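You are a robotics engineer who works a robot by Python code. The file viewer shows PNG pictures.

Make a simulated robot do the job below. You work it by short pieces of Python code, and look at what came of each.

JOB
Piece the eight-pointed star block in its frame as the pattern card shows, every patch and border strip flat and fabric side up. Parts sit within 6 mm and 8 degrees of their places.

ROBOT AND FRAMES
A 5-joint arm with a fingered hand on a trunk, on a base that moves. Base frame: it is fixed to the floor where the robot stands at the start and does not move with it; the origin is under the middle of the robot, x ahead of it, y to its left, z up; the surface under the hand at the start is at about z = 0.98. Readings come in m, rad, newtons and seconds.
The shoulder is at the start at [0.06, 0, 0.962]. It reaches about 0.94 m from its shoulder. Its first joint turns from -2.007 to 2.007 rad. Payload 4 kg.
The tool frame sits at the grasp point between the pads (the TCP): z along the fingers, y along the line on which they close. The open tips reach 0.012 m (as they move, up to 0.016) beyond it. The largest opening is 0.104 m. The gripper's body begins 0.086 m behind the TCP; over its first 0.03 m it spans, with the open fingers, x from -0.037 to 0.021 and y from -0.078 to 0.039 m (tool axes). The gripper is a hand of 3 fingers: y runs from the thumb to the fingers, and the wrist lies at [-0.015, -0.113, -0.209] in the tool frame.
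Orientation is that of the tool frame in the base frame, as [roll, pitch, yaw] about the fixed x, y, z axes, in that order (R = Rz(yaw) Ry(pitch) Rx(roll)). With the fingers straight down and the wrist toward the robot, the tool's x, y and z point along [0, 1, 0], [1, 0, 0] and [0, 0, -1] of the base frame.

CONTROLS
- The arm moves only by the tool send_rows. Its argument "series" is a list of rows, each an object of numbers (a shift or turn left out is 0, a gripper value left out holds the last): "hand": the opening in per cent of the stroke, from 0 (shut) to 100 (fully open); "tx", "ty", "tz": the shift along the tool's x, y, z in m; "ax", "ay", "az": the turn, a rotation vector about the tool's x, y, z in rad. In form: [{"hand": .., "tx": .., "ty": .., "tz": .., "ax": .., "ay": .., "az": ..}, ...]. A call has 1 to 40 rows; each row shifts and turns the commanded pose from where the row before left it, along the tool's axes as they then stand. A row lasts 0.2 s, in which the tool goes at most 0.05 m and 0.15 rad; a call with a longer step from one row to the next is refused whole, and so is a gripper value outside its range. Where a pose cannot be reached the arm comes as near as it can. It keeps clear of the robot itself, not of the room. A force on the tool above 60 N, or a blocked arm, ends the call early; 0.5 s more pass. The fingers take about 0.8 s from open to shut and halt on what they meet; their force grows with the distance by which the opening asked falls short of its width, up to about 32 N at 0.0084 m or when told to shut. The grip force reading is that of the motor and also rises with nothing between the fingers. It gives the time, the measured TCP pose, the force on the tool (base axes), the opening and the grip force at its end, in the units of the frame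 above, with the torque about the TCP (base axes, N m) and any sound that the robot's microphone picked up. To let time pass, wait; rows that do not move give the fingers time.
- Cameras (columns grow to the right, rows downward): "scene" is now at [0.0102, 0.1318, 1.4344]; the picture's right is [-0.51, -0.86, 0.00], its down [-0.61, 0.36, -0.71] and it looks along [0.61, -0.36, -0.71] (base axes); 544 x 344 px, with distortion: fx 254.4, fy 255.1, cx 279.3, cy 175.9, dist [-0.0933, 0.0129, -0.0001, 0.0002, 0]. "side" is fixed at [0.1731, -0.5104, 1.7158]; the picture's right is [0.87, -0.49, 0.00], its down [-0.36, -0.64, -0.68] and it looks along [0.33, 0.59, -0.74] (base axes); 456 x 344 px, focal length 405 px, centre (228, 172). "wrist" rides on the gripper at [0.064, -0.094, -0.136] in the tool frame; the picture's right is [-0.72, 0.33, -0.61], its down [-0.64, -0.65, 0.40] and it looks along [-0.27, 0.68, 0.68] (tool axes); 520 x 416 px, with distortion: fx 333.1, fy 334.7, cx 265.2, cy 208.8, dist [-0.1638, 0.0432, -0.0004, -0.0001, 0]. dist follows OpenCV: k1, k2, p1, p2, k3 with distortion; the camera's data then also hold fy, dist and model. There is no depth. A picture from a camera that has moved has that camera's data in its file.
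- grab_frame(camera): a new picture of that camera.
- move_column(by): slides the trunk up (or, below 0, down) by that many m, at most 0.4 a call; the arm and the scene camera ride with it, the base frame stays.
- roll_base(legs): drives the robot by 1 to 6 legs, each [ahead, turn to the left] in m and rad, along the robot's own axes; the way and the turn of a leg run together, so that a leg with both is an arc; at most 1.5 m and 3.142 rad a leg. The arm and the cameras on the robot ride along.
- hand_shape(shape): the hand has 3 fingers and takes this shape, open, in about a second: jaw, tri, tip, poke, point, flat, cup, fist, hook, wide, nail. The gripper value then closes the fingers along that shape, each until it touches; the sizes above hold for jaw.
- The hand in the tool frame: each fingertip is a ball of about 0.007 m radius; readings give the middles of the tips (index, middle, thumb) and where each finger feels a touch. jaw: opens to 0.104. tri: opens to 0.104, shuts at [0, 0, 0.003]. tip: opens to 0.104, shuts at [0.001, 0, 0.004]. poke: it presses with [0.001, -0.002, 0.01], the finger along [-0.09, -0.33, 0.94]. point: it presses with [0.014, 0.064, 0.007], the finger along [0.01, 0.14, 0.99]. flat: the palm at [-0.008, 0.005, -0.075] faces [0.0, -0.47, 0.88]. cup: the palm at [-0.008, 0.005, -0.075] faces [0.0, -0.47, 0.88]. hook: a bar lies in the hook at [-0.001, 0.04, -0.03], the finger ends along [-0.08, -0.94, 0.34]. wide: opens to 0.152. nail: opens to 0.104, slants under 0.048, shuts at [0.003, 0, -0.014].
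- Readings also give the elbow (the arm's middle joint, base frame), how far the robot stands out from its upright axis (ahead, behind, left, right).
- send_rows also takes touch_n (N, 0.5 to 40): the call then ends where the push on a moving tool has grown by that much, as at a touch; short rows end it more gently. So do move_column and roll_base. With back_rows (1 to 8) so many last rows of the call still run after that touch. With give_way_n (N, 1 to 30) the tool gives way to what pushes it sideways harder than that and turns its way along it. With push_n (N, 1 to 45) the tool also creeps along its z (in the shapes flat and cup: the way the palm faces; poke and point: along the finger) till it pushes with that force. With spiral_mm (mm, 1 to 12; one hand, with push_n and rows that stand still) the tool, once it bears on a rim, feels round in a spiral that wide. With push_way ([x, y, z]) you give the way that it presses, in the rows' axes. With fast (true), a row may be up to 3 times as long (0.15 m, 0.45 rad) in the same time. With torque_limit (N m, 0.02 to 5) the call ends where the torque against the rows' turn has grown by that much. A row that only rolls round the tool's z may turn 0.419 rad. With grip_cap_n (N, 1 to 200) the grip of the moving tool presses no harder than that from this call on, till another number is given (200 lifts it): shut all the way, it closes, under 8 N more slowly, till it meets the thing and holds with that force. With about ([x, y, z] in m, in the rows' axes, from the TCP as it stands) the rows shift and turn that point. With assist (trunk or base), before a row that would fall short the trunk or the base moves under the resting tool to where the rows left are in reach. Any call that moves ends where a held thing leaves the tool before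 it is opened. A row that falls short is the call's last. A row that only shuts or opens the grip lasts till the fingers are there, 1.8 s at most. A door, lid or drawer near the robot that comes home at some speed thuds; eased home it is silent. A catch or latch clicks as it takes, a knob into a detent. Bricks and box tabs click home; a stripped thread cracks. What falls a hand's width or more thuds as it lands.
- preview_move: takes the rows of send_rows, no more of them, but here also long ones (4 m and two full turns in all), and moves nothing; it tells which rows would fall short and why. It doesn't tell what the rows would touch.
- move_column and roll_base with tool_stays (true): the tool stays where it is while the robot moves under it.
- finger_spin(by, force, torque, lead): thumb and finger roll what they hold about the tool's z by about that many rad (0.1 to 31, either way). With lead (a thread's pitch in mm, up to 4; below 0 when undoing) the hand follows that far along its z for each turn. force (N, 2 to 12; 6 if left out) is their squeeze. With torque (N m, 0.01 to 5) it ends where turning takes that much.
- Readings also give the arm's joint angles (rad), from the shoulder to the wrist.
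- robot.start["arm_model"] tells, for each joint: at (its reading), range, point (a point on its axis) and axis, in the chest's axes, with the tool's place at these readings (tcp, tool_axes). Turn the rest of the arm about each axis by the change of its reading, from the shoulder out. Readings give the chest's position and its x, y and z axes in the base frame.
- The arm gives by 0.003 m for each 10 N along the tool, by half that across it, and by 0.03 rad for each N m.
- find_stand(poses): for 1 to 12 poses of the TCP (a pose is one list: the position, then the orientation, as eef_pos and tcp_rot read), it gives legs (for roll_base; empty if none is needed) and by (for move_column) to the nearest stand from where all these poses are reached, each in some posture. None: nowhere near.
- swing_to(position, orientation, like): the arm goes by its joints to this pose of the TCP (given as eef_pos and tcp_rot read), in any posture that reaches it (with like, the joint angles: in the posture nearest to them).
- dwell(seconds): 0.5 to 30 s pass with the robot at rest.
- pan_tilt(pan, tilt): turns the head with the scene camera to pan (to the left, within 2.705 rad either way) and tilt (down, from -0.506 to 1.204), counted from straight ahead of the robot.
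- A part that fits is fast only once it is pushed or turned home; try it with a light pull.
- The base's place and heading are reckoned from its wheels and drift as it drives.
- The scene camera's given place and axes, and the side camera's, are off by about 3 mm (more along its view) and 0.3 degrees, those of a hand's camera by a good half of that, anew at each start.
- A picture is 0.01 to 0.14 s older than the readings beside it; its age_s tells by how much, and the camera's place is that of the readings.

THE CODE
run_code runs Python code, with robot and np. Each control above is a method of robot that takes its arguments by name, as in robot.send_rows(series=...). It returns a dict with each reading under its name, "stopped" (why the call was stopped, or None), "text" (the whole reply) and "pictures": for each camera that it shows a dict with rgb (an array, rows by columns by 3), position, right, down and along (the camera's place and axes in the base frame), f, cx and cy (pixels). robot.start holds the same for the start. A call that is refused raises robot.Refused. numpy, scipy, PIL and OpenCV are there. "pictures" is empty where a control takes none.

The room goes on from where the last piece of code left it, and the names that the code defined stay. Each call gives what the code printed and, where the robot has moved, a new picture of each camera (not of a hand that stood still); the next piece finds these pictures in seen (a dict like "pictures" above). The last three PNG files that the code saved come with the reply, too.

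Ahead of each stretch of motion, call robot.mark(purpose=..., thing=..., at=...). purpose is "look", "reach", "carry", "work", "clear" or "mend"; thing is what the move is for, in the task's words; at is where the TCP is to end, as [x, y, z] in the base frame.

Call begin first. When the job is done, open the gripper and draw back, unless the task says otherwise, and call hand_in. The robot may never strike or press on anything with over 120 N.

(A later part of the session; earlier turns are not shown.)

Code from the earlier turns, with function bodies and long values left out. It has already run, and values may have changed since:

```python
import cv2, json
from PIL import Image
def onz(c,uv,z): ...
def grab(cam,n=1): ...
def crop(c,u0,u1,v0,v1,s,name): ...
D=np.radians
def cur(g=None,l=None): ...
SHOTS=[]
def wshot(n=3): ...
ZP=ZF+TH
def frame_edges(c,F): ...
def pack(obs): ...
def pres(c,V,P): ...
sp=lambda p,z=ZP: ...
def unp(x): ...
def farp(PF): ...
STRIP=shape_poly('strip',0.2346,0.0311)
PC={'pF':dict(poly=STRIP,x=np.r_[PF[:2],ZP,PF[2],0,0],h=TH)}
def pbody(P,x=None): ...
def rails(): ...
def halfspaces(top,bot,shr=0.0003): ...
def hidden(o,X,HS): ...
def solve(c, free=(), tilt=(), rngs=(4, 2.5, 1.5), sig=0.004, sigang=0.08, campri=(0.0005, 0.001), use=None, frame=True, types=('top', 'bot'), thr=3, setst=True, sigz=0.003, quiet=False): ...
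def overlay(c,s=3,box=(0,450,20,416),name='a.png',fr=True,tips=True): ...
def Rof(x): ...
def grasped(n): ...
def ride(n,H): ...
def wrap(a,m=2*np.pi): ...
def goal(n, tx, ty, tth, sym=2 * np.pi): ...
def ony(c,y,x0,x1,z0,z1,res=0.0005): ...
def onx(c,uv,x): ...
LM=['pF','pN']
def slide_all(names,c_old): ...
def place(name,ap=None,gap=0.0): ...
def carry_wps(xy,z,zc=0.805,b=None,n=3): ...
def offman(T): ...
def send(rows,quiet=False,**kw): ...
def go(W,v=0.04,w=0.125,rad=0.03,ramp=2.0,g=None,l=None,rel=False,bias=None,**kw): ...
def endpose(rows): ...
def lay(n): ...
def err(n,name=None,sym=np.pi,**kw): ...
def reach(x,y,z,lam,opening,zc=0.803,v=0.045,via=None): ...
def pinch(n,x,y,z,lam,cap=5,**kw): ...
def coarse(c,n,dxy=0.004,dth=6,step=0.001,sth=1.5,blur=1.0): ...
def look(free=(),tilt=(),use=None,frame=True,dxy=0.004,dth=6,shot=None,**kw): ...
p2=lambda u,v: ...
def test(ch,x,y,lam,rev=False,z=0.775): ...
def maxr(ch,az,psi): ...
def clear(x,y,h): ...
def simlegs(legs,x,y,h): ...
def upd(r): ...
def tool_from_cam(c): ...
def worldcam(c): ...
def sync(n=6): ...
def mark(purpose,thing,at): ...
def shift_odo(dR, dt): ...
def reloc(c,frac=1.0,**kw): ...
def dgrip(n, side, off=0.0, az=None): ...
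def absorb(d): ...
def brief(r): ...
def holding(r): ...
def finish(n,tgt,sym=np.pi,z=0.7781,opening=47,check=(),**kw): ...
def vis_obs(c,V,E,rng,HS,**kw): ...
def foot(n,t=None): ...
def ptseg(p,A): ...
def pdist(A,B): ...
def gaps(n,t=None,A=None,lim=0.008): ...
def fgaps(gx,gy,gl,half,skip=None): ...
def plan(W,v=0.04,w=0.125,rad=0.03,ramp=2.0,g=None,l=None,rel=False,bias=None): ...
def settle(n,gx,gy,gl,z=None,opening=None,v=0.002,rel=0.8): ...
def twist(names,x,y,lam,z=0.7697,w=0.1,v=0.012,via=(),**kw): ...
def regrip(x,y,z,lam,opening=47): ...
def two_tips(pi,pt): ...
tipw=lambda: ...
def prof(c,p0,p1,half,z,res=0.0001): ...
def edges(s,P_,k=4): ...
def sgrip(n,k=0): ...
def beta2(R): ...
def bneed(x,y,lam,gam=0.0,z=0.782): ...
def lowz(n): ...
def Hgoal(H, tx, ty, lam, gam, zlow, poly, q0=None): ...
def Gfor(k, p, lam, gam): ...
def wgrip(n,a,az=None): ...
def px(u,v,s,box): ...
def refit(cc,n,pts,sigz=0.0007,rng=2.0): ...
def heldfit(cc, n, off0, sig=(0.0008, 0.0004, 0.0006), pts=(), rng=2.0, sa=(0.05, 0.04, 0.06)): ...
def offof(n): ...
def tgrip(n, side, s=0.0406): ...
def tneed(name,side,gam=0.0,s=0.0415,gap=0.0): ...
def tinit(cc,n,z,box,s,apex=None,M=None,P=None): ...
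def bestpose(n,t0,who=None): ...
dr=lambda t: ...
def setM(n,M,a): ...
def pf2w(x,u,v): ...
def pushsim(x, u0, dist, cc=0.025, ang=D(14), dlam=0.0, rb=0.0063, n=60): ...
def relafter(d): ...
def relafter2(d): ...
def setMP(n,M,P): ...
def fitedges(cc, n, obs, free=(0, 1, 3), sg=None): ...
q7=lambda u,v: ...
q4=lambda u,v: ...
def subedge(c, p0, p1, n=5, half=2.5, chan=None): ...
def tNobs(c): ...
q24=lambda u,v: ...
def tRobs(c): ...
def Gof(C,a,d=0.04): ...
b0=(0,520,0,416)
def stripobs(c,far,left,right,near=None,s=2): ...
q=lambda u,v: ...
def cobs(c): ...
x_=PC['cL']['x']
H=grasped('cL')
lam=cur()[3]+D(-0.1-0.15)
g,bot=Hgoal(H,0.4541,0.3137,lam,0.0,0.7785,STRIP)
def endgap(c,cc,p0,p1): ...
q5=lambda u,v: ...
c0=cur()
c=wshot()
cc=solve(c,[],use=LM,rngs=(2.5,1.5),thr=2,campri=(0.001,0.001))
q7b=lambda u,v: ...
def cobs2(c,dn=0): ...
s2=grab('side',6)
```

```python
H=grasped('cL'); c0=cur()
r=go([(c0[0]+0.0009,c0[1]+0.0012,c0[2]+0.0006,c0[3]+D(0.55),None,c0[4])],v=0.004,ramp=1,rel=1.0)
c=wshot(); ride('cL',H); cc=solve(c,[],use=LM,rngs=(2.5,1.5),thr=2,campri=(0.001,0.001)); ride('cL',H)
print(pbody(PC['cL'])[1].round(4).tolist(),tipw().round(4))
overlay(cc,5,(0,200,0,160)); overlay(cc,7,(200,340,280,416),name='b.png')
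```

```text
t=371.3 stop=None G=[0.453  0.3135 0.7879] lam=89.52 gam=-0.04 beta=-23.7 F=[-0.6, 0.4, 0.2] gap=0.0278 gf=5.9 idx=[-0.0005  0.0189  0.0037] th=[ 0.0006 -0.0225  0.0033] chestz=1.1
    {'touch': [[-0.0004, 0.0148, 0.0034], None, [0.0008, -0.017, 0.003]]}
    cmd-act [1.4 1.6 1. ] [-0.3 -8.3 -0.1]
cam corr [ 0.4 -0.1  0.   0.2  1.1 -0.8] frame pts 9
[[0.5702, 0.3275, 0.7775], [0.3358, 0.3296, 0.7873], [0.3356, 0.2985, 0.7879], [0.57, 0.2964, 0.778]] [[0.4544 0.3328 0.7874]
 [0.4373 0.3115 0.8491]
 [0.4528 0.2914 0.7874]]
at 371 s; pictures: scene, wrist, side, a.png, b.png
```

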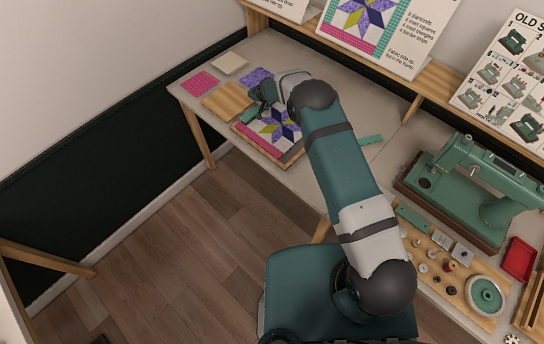

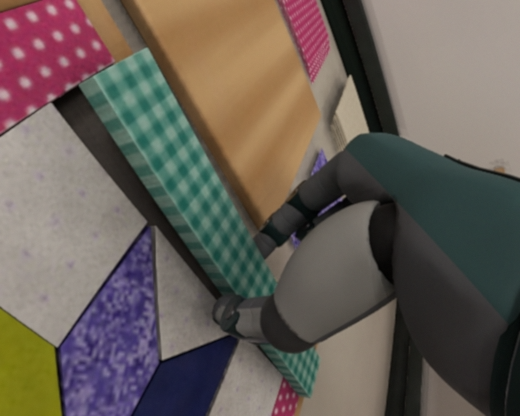

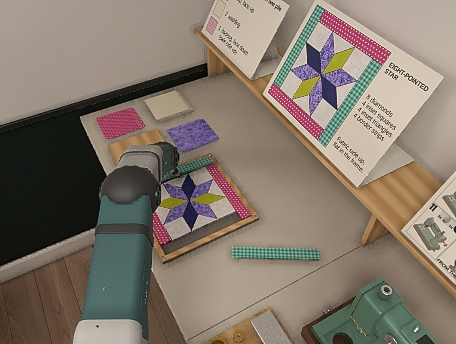

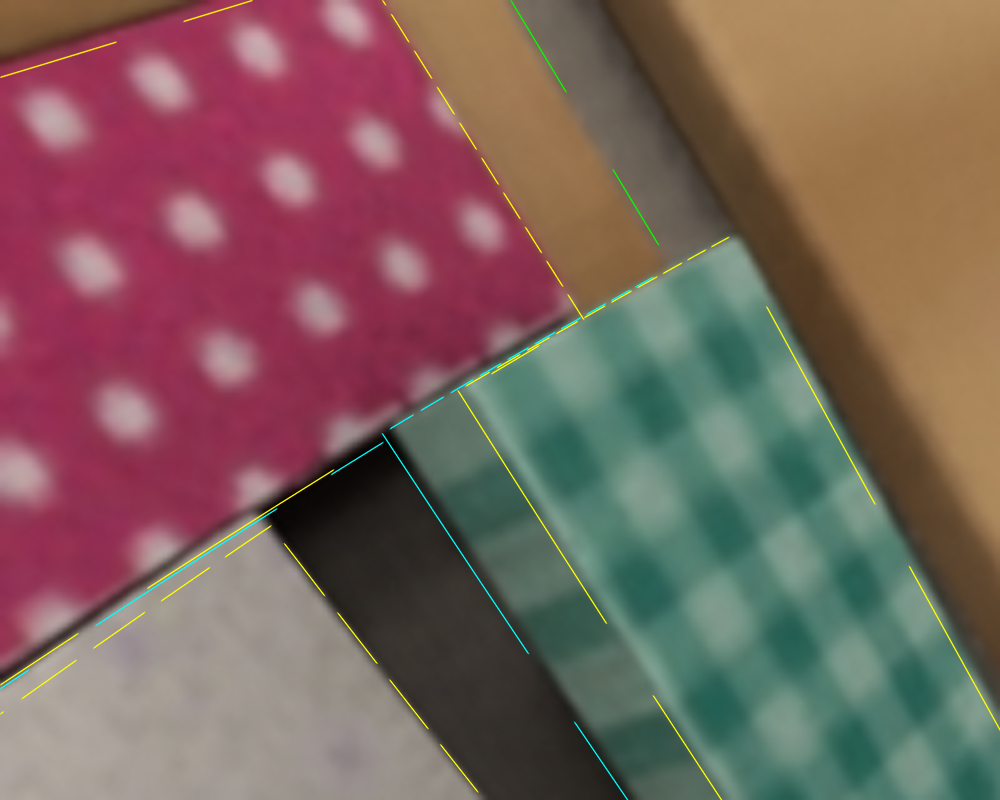

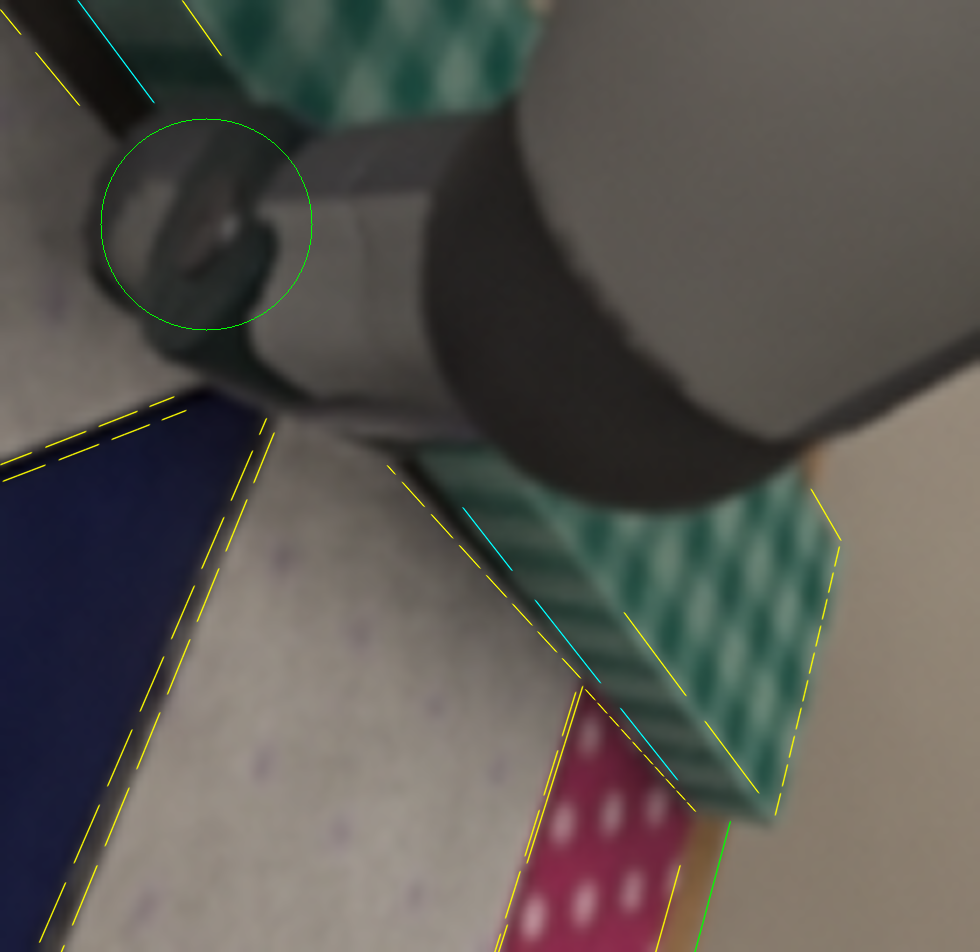

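```python
cprev=c
r=robot.dwell(seconds=0.6); print(r['text'][:700])
c=wshot()
A=[SHOTS[-4],SHOTS[-3],SHOTS[-2],SHOTS[-1]]
ims=[np.vstack([cv2.resize(a['rgb'][280:350,195:265],None,fx=4,fy=4,interpolation=cv2.INTER_CUBIC),cv2.resize(a['rgb'][40:110,55:125],None,fx=4,fy=4,interpolation=cv2.INTER_CUBIC),cv2.resize(a['rgb'][340:410,260:330],None,fx=4,fy=4,interpolation=cv2.INTER_CUBIC),cv2.resize(a['rgb'][205:275,230:300],None,fx=4,fy=4,interpolation=cv2.INTER_CUBIC)]) for a in A]
Image.fromarray(np.clip(np.hstack(ims)*1.5,0,255).astype(np.uint8)).save('a.png')
```

```text
t: 371.9
eef_pos: [0.4604, 0.3094, 0.7908]
tcp_rot: [-3.14, 0.414, 3.135]
force: [0.7, -0.4, 0.6]
mean force: [0.14, -0.08, 0.52]
wrist_torque: [-0.01, -0.01, 0.04]
finger_gap: 0.0278
gripper_force: 6.2
shape: tip
fingertips: [[-0.0005, 0.0189, 0.0037], [-0.0097, -0.0026, -0.0596], [0.0006, -0.0225, 0.0033]]
touch: [[-0.0003, 0.0156, 0.0036], -, [0.0004, -0.0164, 0.0036]]
joint angles: [-0.339, 1.187, 0.0, 1.096, 0.0, 0.106, -0.63]
elbow: [0.2519, -0.0609, 1.192]
trunk travel left (down, up): [-0.614, 0.376]
robot x, y, heading: [0.0509, -0.3911, 0.738]
stands out: [0.803, 0.286, 0.326, 0.326]
chest position: [0.0494, -0.3891, 1.1]
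chest axes: [[0.7405, 0.672, 0.0], [-0.672, 0.7405, -0.0001]
at 372 s; pictures: scene, wrist, side, a.png
```

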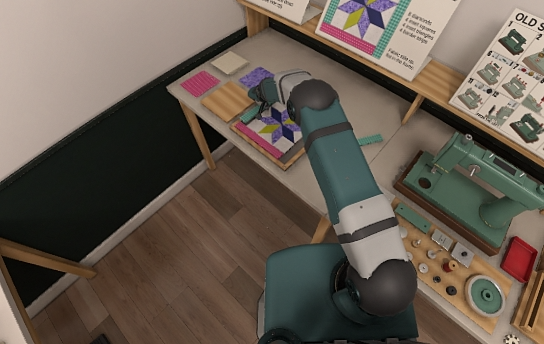

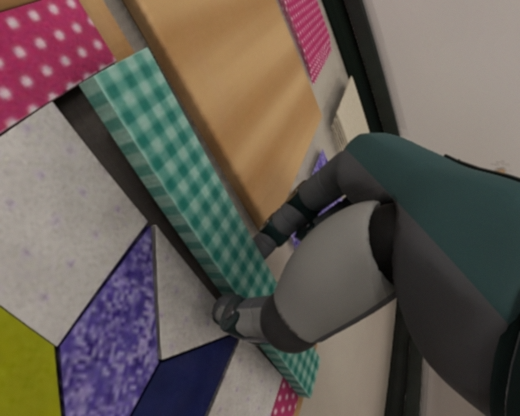

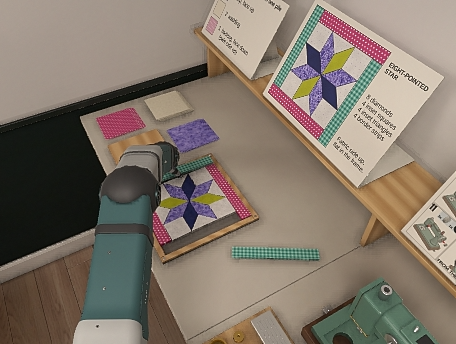

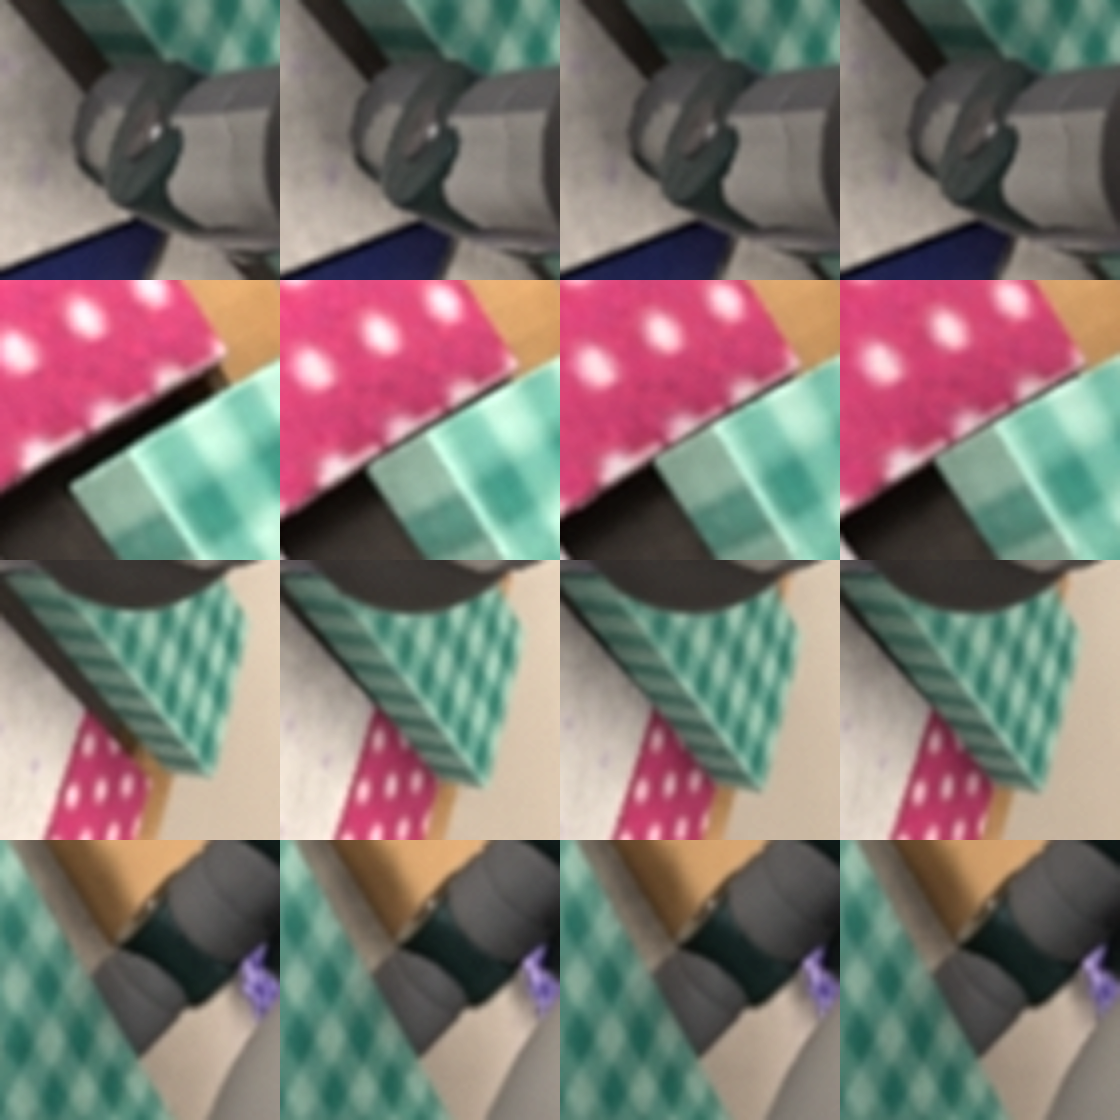

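```python
c0=cur()
rows=plan([(c0[0],c0[1],c0[2]+0.0014,c0[3],None,c0[4])],v=0.004,ramp=1,rel=1.0)['rows']
r=send(rows+[{},{}])
c=wshot(); ride('cL',H); cc=solve(c,[],use=LM,rngs=(2.5,1.5),thr=2,campri=(0.001,0.001)); ride('cL',H)
print(pbody(PC['cL'])[1].round(4).tolist(),tipw().round(4))
overlay(cc,5,(0,200,0,160)); overlay(cc,7,(200,340,280,416),name='b.png')
```

```text
t=372.5 stop=None G=[0.4535 0.3145 0.7891] lam=89.47 gam=-0.07 beta=-23.7 F=[-1.0, -0.3, 0.4] gap=0.0265 gf=6.0 idx=[-0.0005  0.0189  0.0037] th=[ 0.0005 -0.0233  0.0031] chestz=1.1
    {'mean force': [0.14, -0.03, -0.37], 'touch': [[0.0002, 0.0137, 0.0041], None, [0.001, -0.0174, 0.0033]]}
    cmd-act [0.9 0.6 1.1] [ 0.1 -8.8  0.6]
cam corr [ 0.2 -1.2  1.  -0.3  1.   0.4] frame pts 10
[[0.5705, 0.3274, 0.7798], [0.3361, 0.3294, 0.7895], [0.3359, 0.2983, 0.7901], [0.5703, 0.2963, 0.7804]] [[0.4547 0.3326 0.7897]
 [0.4375 0.3114 0.8514]
 [0.4531 0.2904 0.7899]]
at 373 s; pictures: scene, wrist, side, a.png, b.png
```

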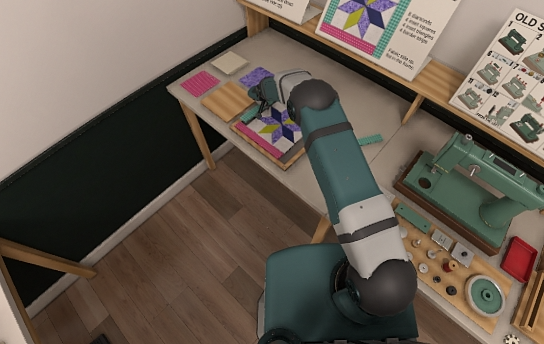

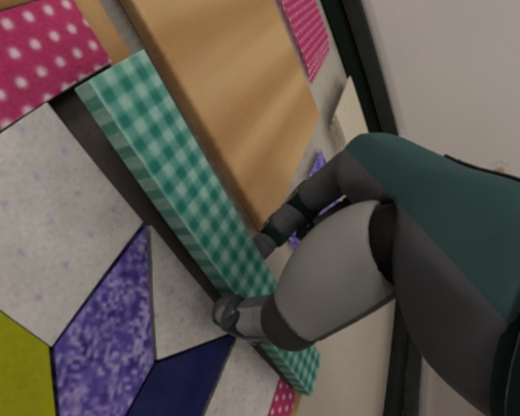

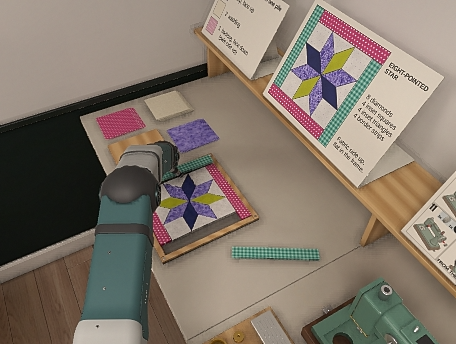

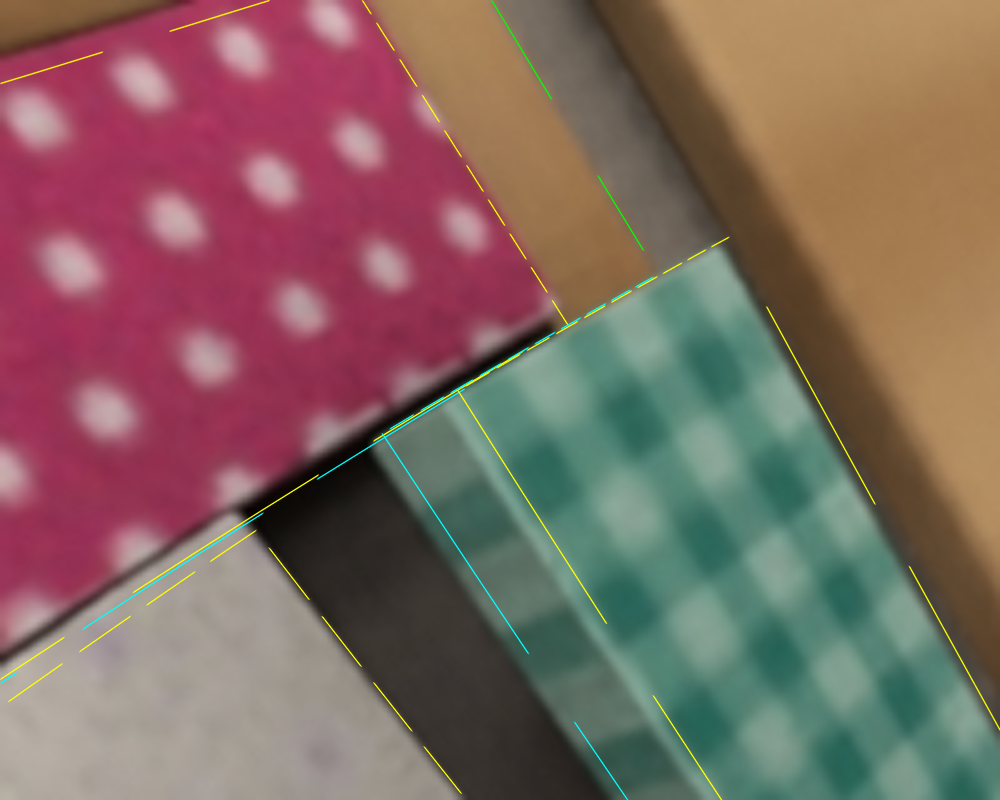

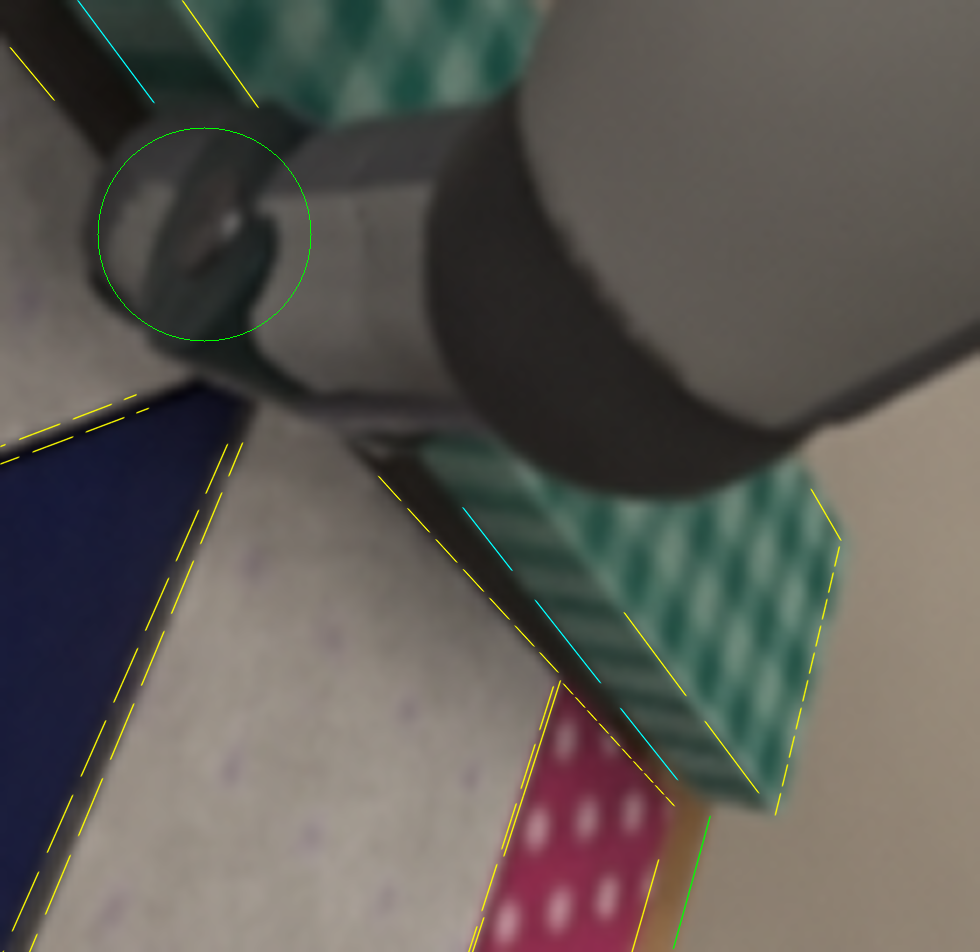

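```python
def cobs3(c):
    o=[(1,0,u) for u in subedge(c,q5(750,295),q5(975,700),4,3)]+[(1,0,u) for u in subedge(c,q(437,365),q(492,455),3,3.5)]+[(1,0,u) for u in subedge(c,q(535,528),q(548,552),2,2.5)]+[(1,0,u) for u in subedge(c,q7b(815,478),q7b(835,510),2,2)]
    o+=[(1,2,u) for u in subedge(c,q5(600,315),q5(700,260),3,2.5)]+[(0,3,u) for u in subedge(c,q7b(842,580),q7b(798,760),3,1.5)]
    o+=[(7,6,u) for u in subedge(c,q5(395,490),q5(590,770),3,2.5)]+[(7,6,u) for u in subedge(c,q(286,385),q(425,568),4,3)]+[(7,6,u) for u in subedge(c,q7b(450,490),q7b(640,730),4,1.5)]+[(7,3,q7b(740,806))]
    o+=[(2,3,q5(448,405)),(2,3,q5(702,790)),(2,3,q7b(580,550)),(2,3,q7b(772,797))]
    return o
ob=cobs3(c); xB=PC['cL']['x'].copy()
for zoff in(0.0019,0.0028,0.0037):
    PC['cL']['x']=xB.copy(); PC['cL']['x'][2]=cur()[2]+zoff
    fitedges(cc,'cL',ob,free=(0,1,3,4,5),sg=[0.002,0.002,0.001,0.02,0.02,0.03]); print('   ',(offof('cL')*1000).round(1),pbody(PC['cL'])[1].round(4).tolist())
print('sFL edge',onz(cc,subedge(c,q7b(400,490),q7b(545,655),3,2),ZP).round(4).tolist())
print('pF end',onz(cc,subedge(c,q7b(580,695),q7b(640,765),2,1.5),ZP).round(4).tolist())
print('sNL edge',onz(cc,subedge(c,q5(270,555),q5(450,780),3,2),ZP).round(4).tolist())
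print('tL edge',onz(cc,subedge(c,q(320,490),q(410,590),3,3),ZP).round(4).tolist())
print('pN face',onz(cc,subedge(c,q5(270,487),q5(530,328),3,2),ZP).round(4).tolist())
print('pN end',onz(cc,subedge(c,q5(390,40),q5(500,215),3,2),ZP).round(4).tolist())
```

```text
cL [0.4536 0.3142 0.7921] [-0.75  1.34  1.51] res [-0.5 -0.3 -0.4 -0.4 -0.5 -0.7  0.  -0.2 -0.4  0.1 -0.3  0.   0.2 -0.
  0.3 -0.1 -0.6 -0.8 -0.7 -0.7 -0.7 -0.7 -0.8 -0.5 -0.1 -0.5 -0.2 -0.2
  0.7 -1.  -1.1 -0.8 -1.2] sd [0.1 0.  1.  3.4 1.1]
    [0.2 0.8 1.9] [[0.5708, 0.3284, 0.7803], [0.3363, 0.3314, 0.7866], [0.3359, 0.3003, 0.7858], [0.5704, 0.2973, 0.7796]]
cL [0.4536 0.3134 0.793 ] [-0.4   0.45  1.91] res [-0.2 -0.1 -0.2 -0.2 -0.4 -0.6  0.1 -0.2 -0.4 -0.1 -0.4  0.1  0.2 -0.2
  0.3  0.  -0.2 -0.5 -0.4 -0.4 -0.4 -0.5 -0.6 -0.4 -0.1 -0.5 -0.2 -0.2
  0.5 -0.7 -0.8 -0.5 -0.9] sd [0.1 0.  1.  3.3 1.1]
    [0.1 0.1 2.8] [[0.5707, 0.3282, 0.7802], [0.3362, 0.3299, 0.788], [0.336, 0.2988, 0.7878], [0.5705, 0.2971, 0.7799]]
cL [0.4537 0.3127 0.7939] [-0.06 -0.44  2.29] res [ 0.1  0.2  0.  -0.1 -0.2 -0.5  0.1 -0.2 -0.5 -0.2 -0.6  0.2  0.1 -0.3
  0.2  0.2  0.2 -0.1 -0.  -0.1 -0.2 -0.3 -0.5 -0.3 -0.1 -0.5 -0.3 -0.3
  0.3 -0.4 -0.5 -0.2 -0.7] sd [0.1 0.  1.  3.2 1. ]
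    [ 0.1 -0.7  3.7] [[0.5705, 0.328, 0.7801], [0.3361, 0.3283, 0.7894], [0.3361, 0.2972, 0.7897], [0.5705, 0.2969, 0.7803]]
sFL edge [[0.5041, 0.2963, 0.777], [0.5197, 0.2964, 0.777], [0.537, 0.2966, 0.777]]
pF end [[0.5459, 0.2965, 0.777], [0.5627, 0.2966, 0.777]]
sNL edge [[0.3385, 0.2938, 0.777], [0.3484, 0.2939, 0.777], [0.3589, 0.2942, 0.777]]
tL edge [[0.4067, 0.2924, 0.777], [0.4254, 0.2962, 0.777], [0.4457, 0.2965, 0.777]]
pN face [[0.3345, 0.2972, 0.777], [0.3348, 0.3108, 0.777], [0.3346, 0.3266, 0.777]]
pN end [[0.3101, 0.3309, 0.777], [0.3179, 0.3296, 0.777], [0.3256, 0.3308, 0.777]]
at 373 s; pictures: none, as the robot has not moved
```

```python
PC['cL']['x']=xB.copy(); PC['cL']['x'][2]=cur()[2]+0.003
fitedges(cc,'cL',ob,free=(0,1,3,4,5),sg=[0.002,0.002,0.001,0.02,0.02,0.03])
H=grasped('cL'); c0=cur(); cold=c
r=go([(c0[0]+0.0002,c0[1],c0[2],c0[3]+D(0.45),None,c0[4])],v=0.004,ramp=1,rel=1.0)
c=wshot(); ride('cL',H); cc=solve(c,[],use=LM,rngs=(2.5,1.5),thr=2,campri=(0.001,0.001)); ride('cL',H)
print(pbody(PC['cL'])[1].round(4).tolist(),tipw().round(4))
overlay(cc,5,(0,200,0,160)); overlay(cc,7,(200,340,280,416),name='b.png')
```

```text
cL [0.4536 0.3133 0.7932] [-0.33  0.25  2.  ] res [-0.1  0.  -0.1 -0.2 -0.3 -0.6  0.1 -0.2 -0.4 -0.1 -0.5  0.1  0.2 -0.2
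  0.2  0.1 -0.1 -0.4 -0.3 -0.4 -0.4 -0.5 -0.6 -0.4 -0.1 -0.5 -0.2 -0.2
  0.5 -0.6 -0.8 -0.4 -0.9] sd [0.1 0.  1.  3.3 1. ]
t=372.9 stop=None G=[0.4536 0.3152 0.789 ] lam=90.12 gam=0.04 beta=-24.2 F=[0.1, -0.7, -0.3] gap=0.0265 gf=5.1 idx=[-0.0005  0.0189  0.0037] th=[ 0.0005 -0.0222  0.0026] chestz=1.1
    {'touch': [[0.0004, 0.0136, 0.004], None, [0.0011, -0.0172, 0.0032]]}
    cmd-act [ 1.1 -0.1  1.3] [-1.7 -8.  -2.8]
cam corr [ 0.3 -1.1  1.1 -0.2  2.1 -0.6] frame pts 9
[[0.5706, 0.3302, 0.7811], [0.3361, 0.3291, 0.7873], [0.3363, 0.298, 0.7871], [0.5708, 0.2991, 0.7809]] [[0.4545 0.3334 0.7896]
 [0.4371 0.3118 0.8512]
 [0.4532 0.2923 0.7902]]
at 373 s; pictures: scene, wrist, side, a.png, b.png
```

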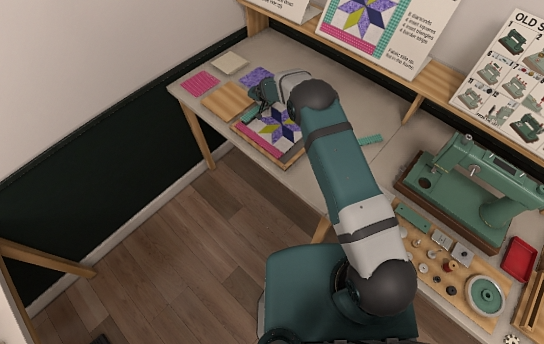

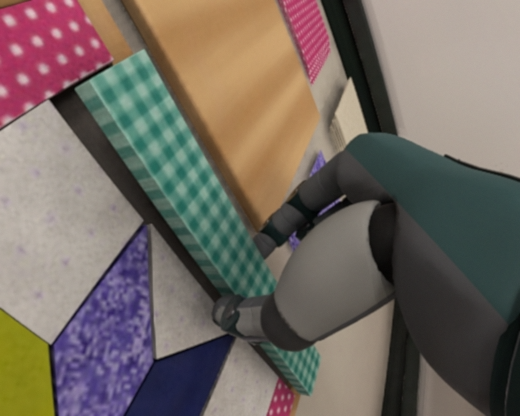

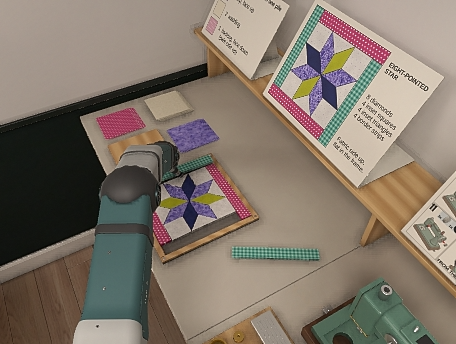

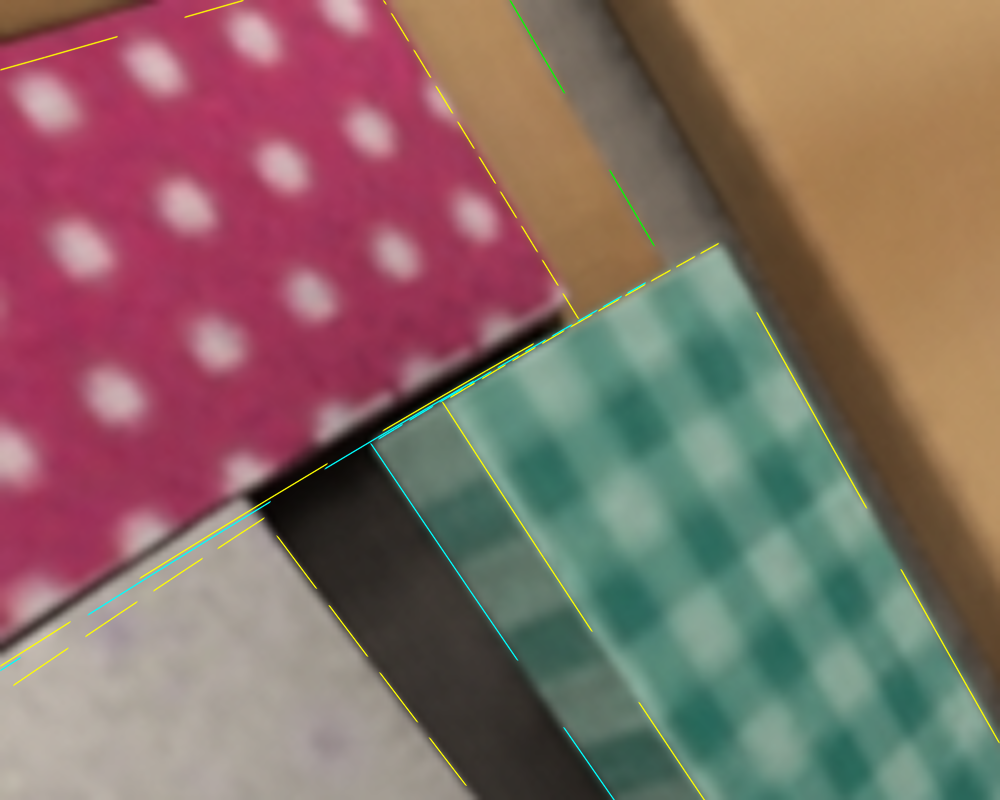

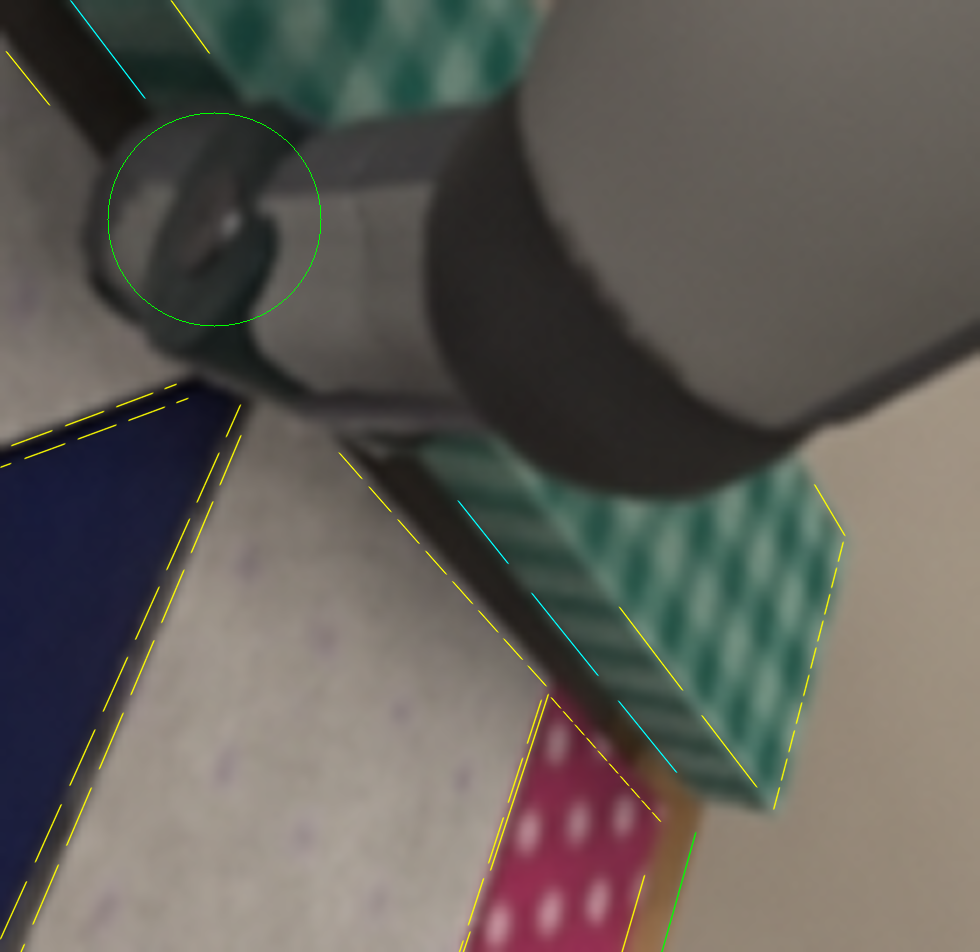

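```python
r=send([{'hand':38},{}])
PC['cL']['x']=np.array([0.4540,0.3138,ZP,D(-0.1),0,0])
c=wshot(); cc=solve(c,[],use=LM,rngs=(2.5,1.5),thr=2,campri=(0.001,0.001))
overlay(cc,2,b0); crop(c,*b0,2,'b.png'); s2=grab('side',6); crop(s2,135,265,140,270,8,'c.png')
```

```text
t=374.4 stop=None G=[0.4536 0.3153 0.7891] lam=90.16 gam=0.04 beta=-24.3 F=[-0.5, -0.2, -0.9] gap=0.0386 gf=0.1 idx=[-0.0003  0.0267  0.0043] th=[-0.0002 -0.0279  0.0026] chestz=1.1
    {'mean force': [0.01, -0.07, -0.14]}
    cmd-act [ 1.1 -0.1  1.2] [-1.7 -7.3 -3.5]
cam corr [ 0.8 -1.4  0.6 -0.5  0.4 -0.7] frame pts 52
at 374 s; pictures: scene, wrist, side, a.png, b.png, c.png
```

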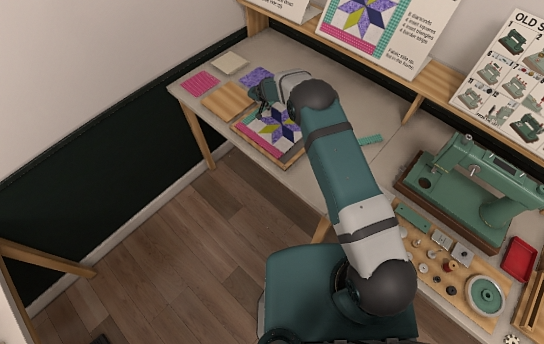

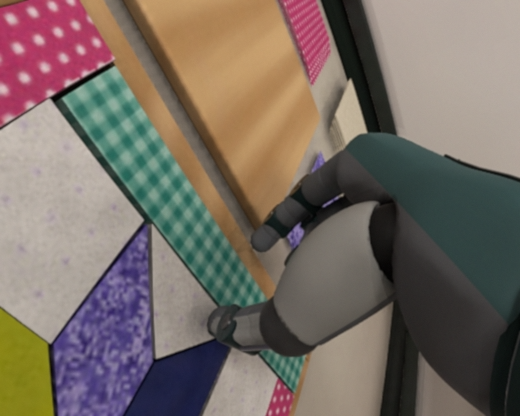

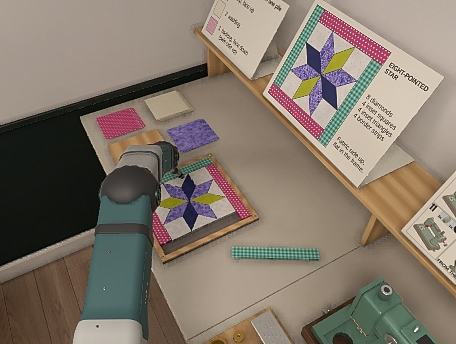

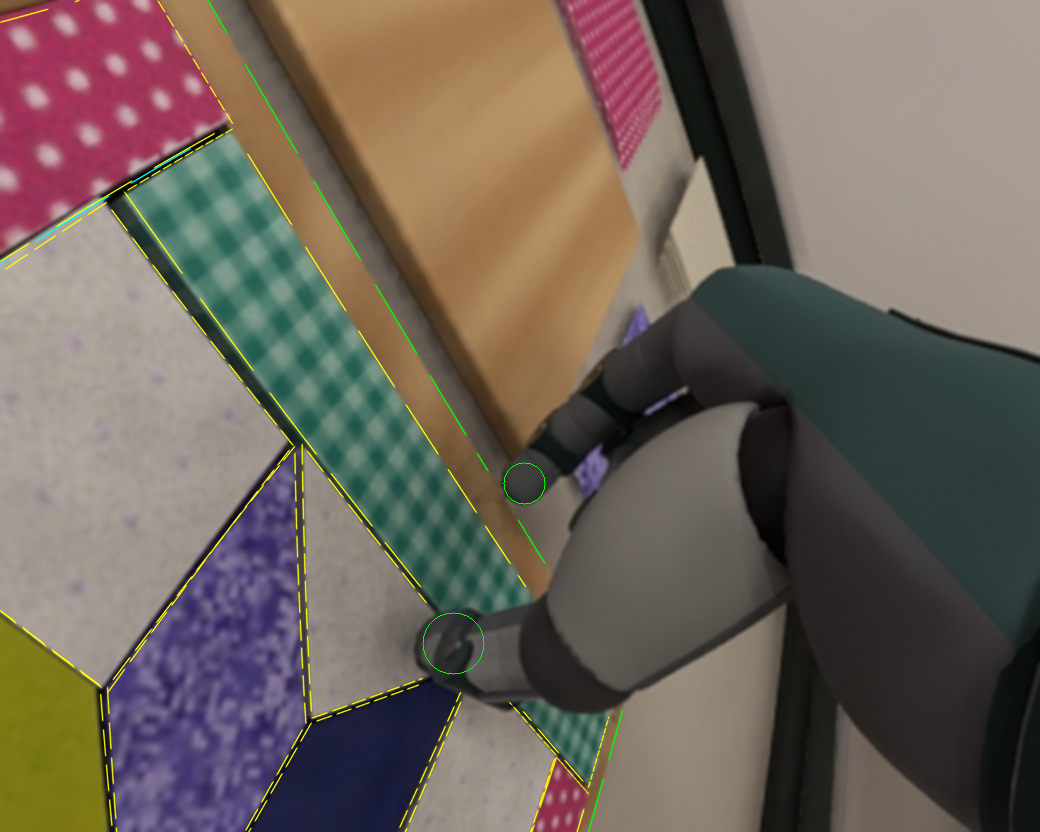

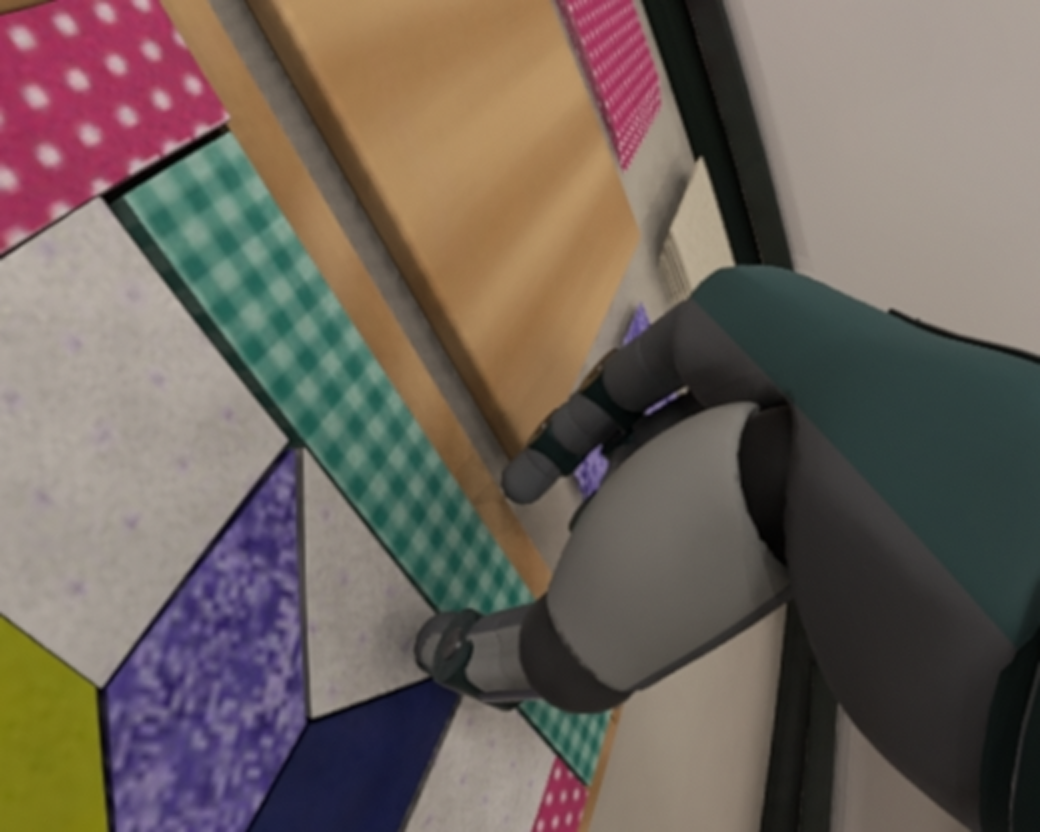

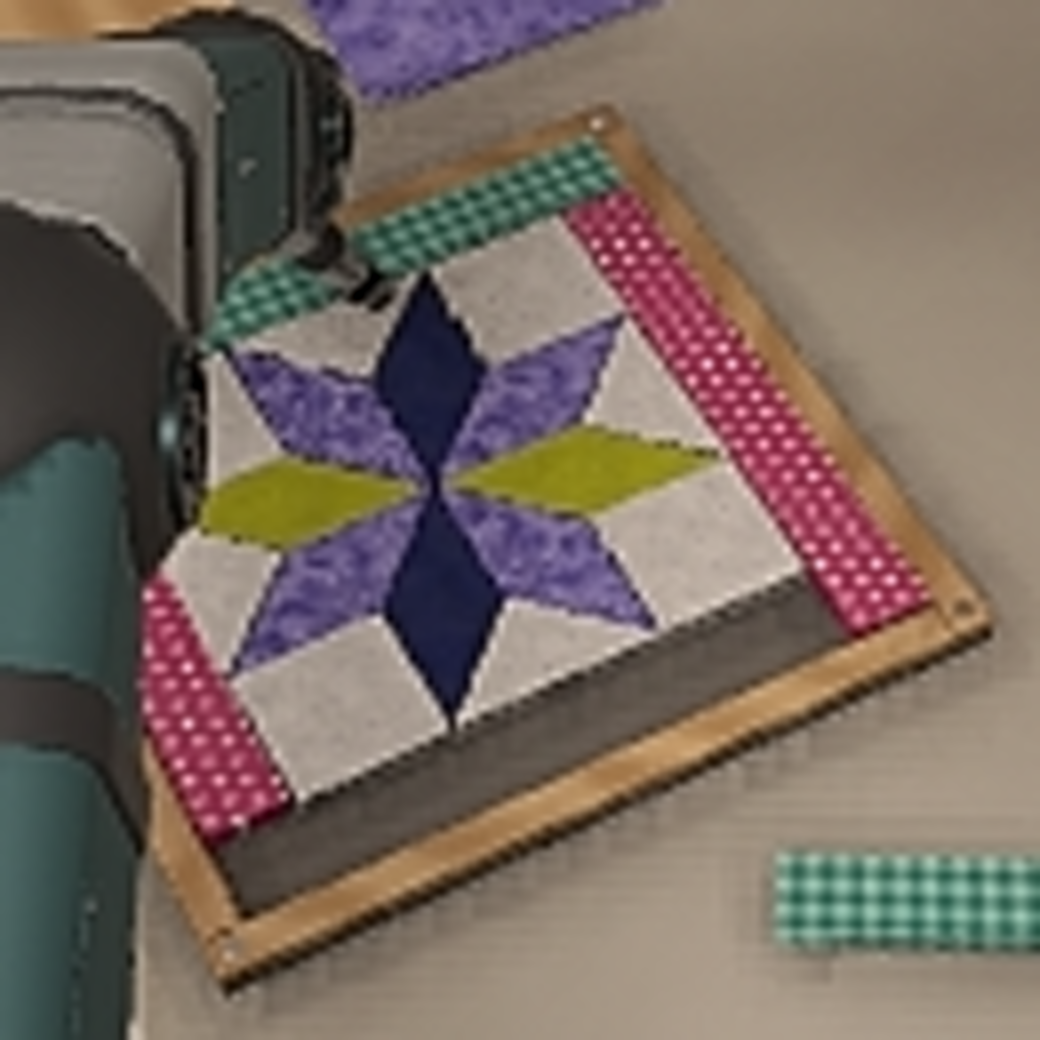

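```python
LM.append('cL'); PC['cL']['types']=('top',)
xr=PC['cR']['x']; lam=xr[3]+np.pi/2
mark('reach','last teal strip',[xr[0],xr[1],0.770])
c0=cur(); mid=(c0[:2]+xr[:2])/2
r=reach(xr[0],xr[1],0.783,lam,44,zc=0.804,via=[(mid[0],mid[1],0.804,(c0[3]+lam)/2,44)])
c=wshot(); cc=solve(c,[],use=['pF','sFR'],rngs=(2.5,1.5),thr=2); overlay(cc,2,b0); crop(c,*b0,2,'b.png')
```

```text
t=377.3 stop=None G=[ 0.5673 -0.0732  0.7832] lam=58.89 gam=-0.04 beta=-24.1 F=[-0.4, -0.1, 0.1] gap=0.0435 gf=0.2 idx=[-0.0001  0.0296  0.0045] th=[ 0.     -0.0295  0.0028] chestz=1.1
    cmd-act [0.1 1.6 0.2] [-0.6 -2.4  1.3]
cam corr [ 0.4 -0.7 -0.2  0.1 -0.3 -0.2] frame pts 25
at 377 s; pictures: scene, wrist, side, a.png, b.png
```

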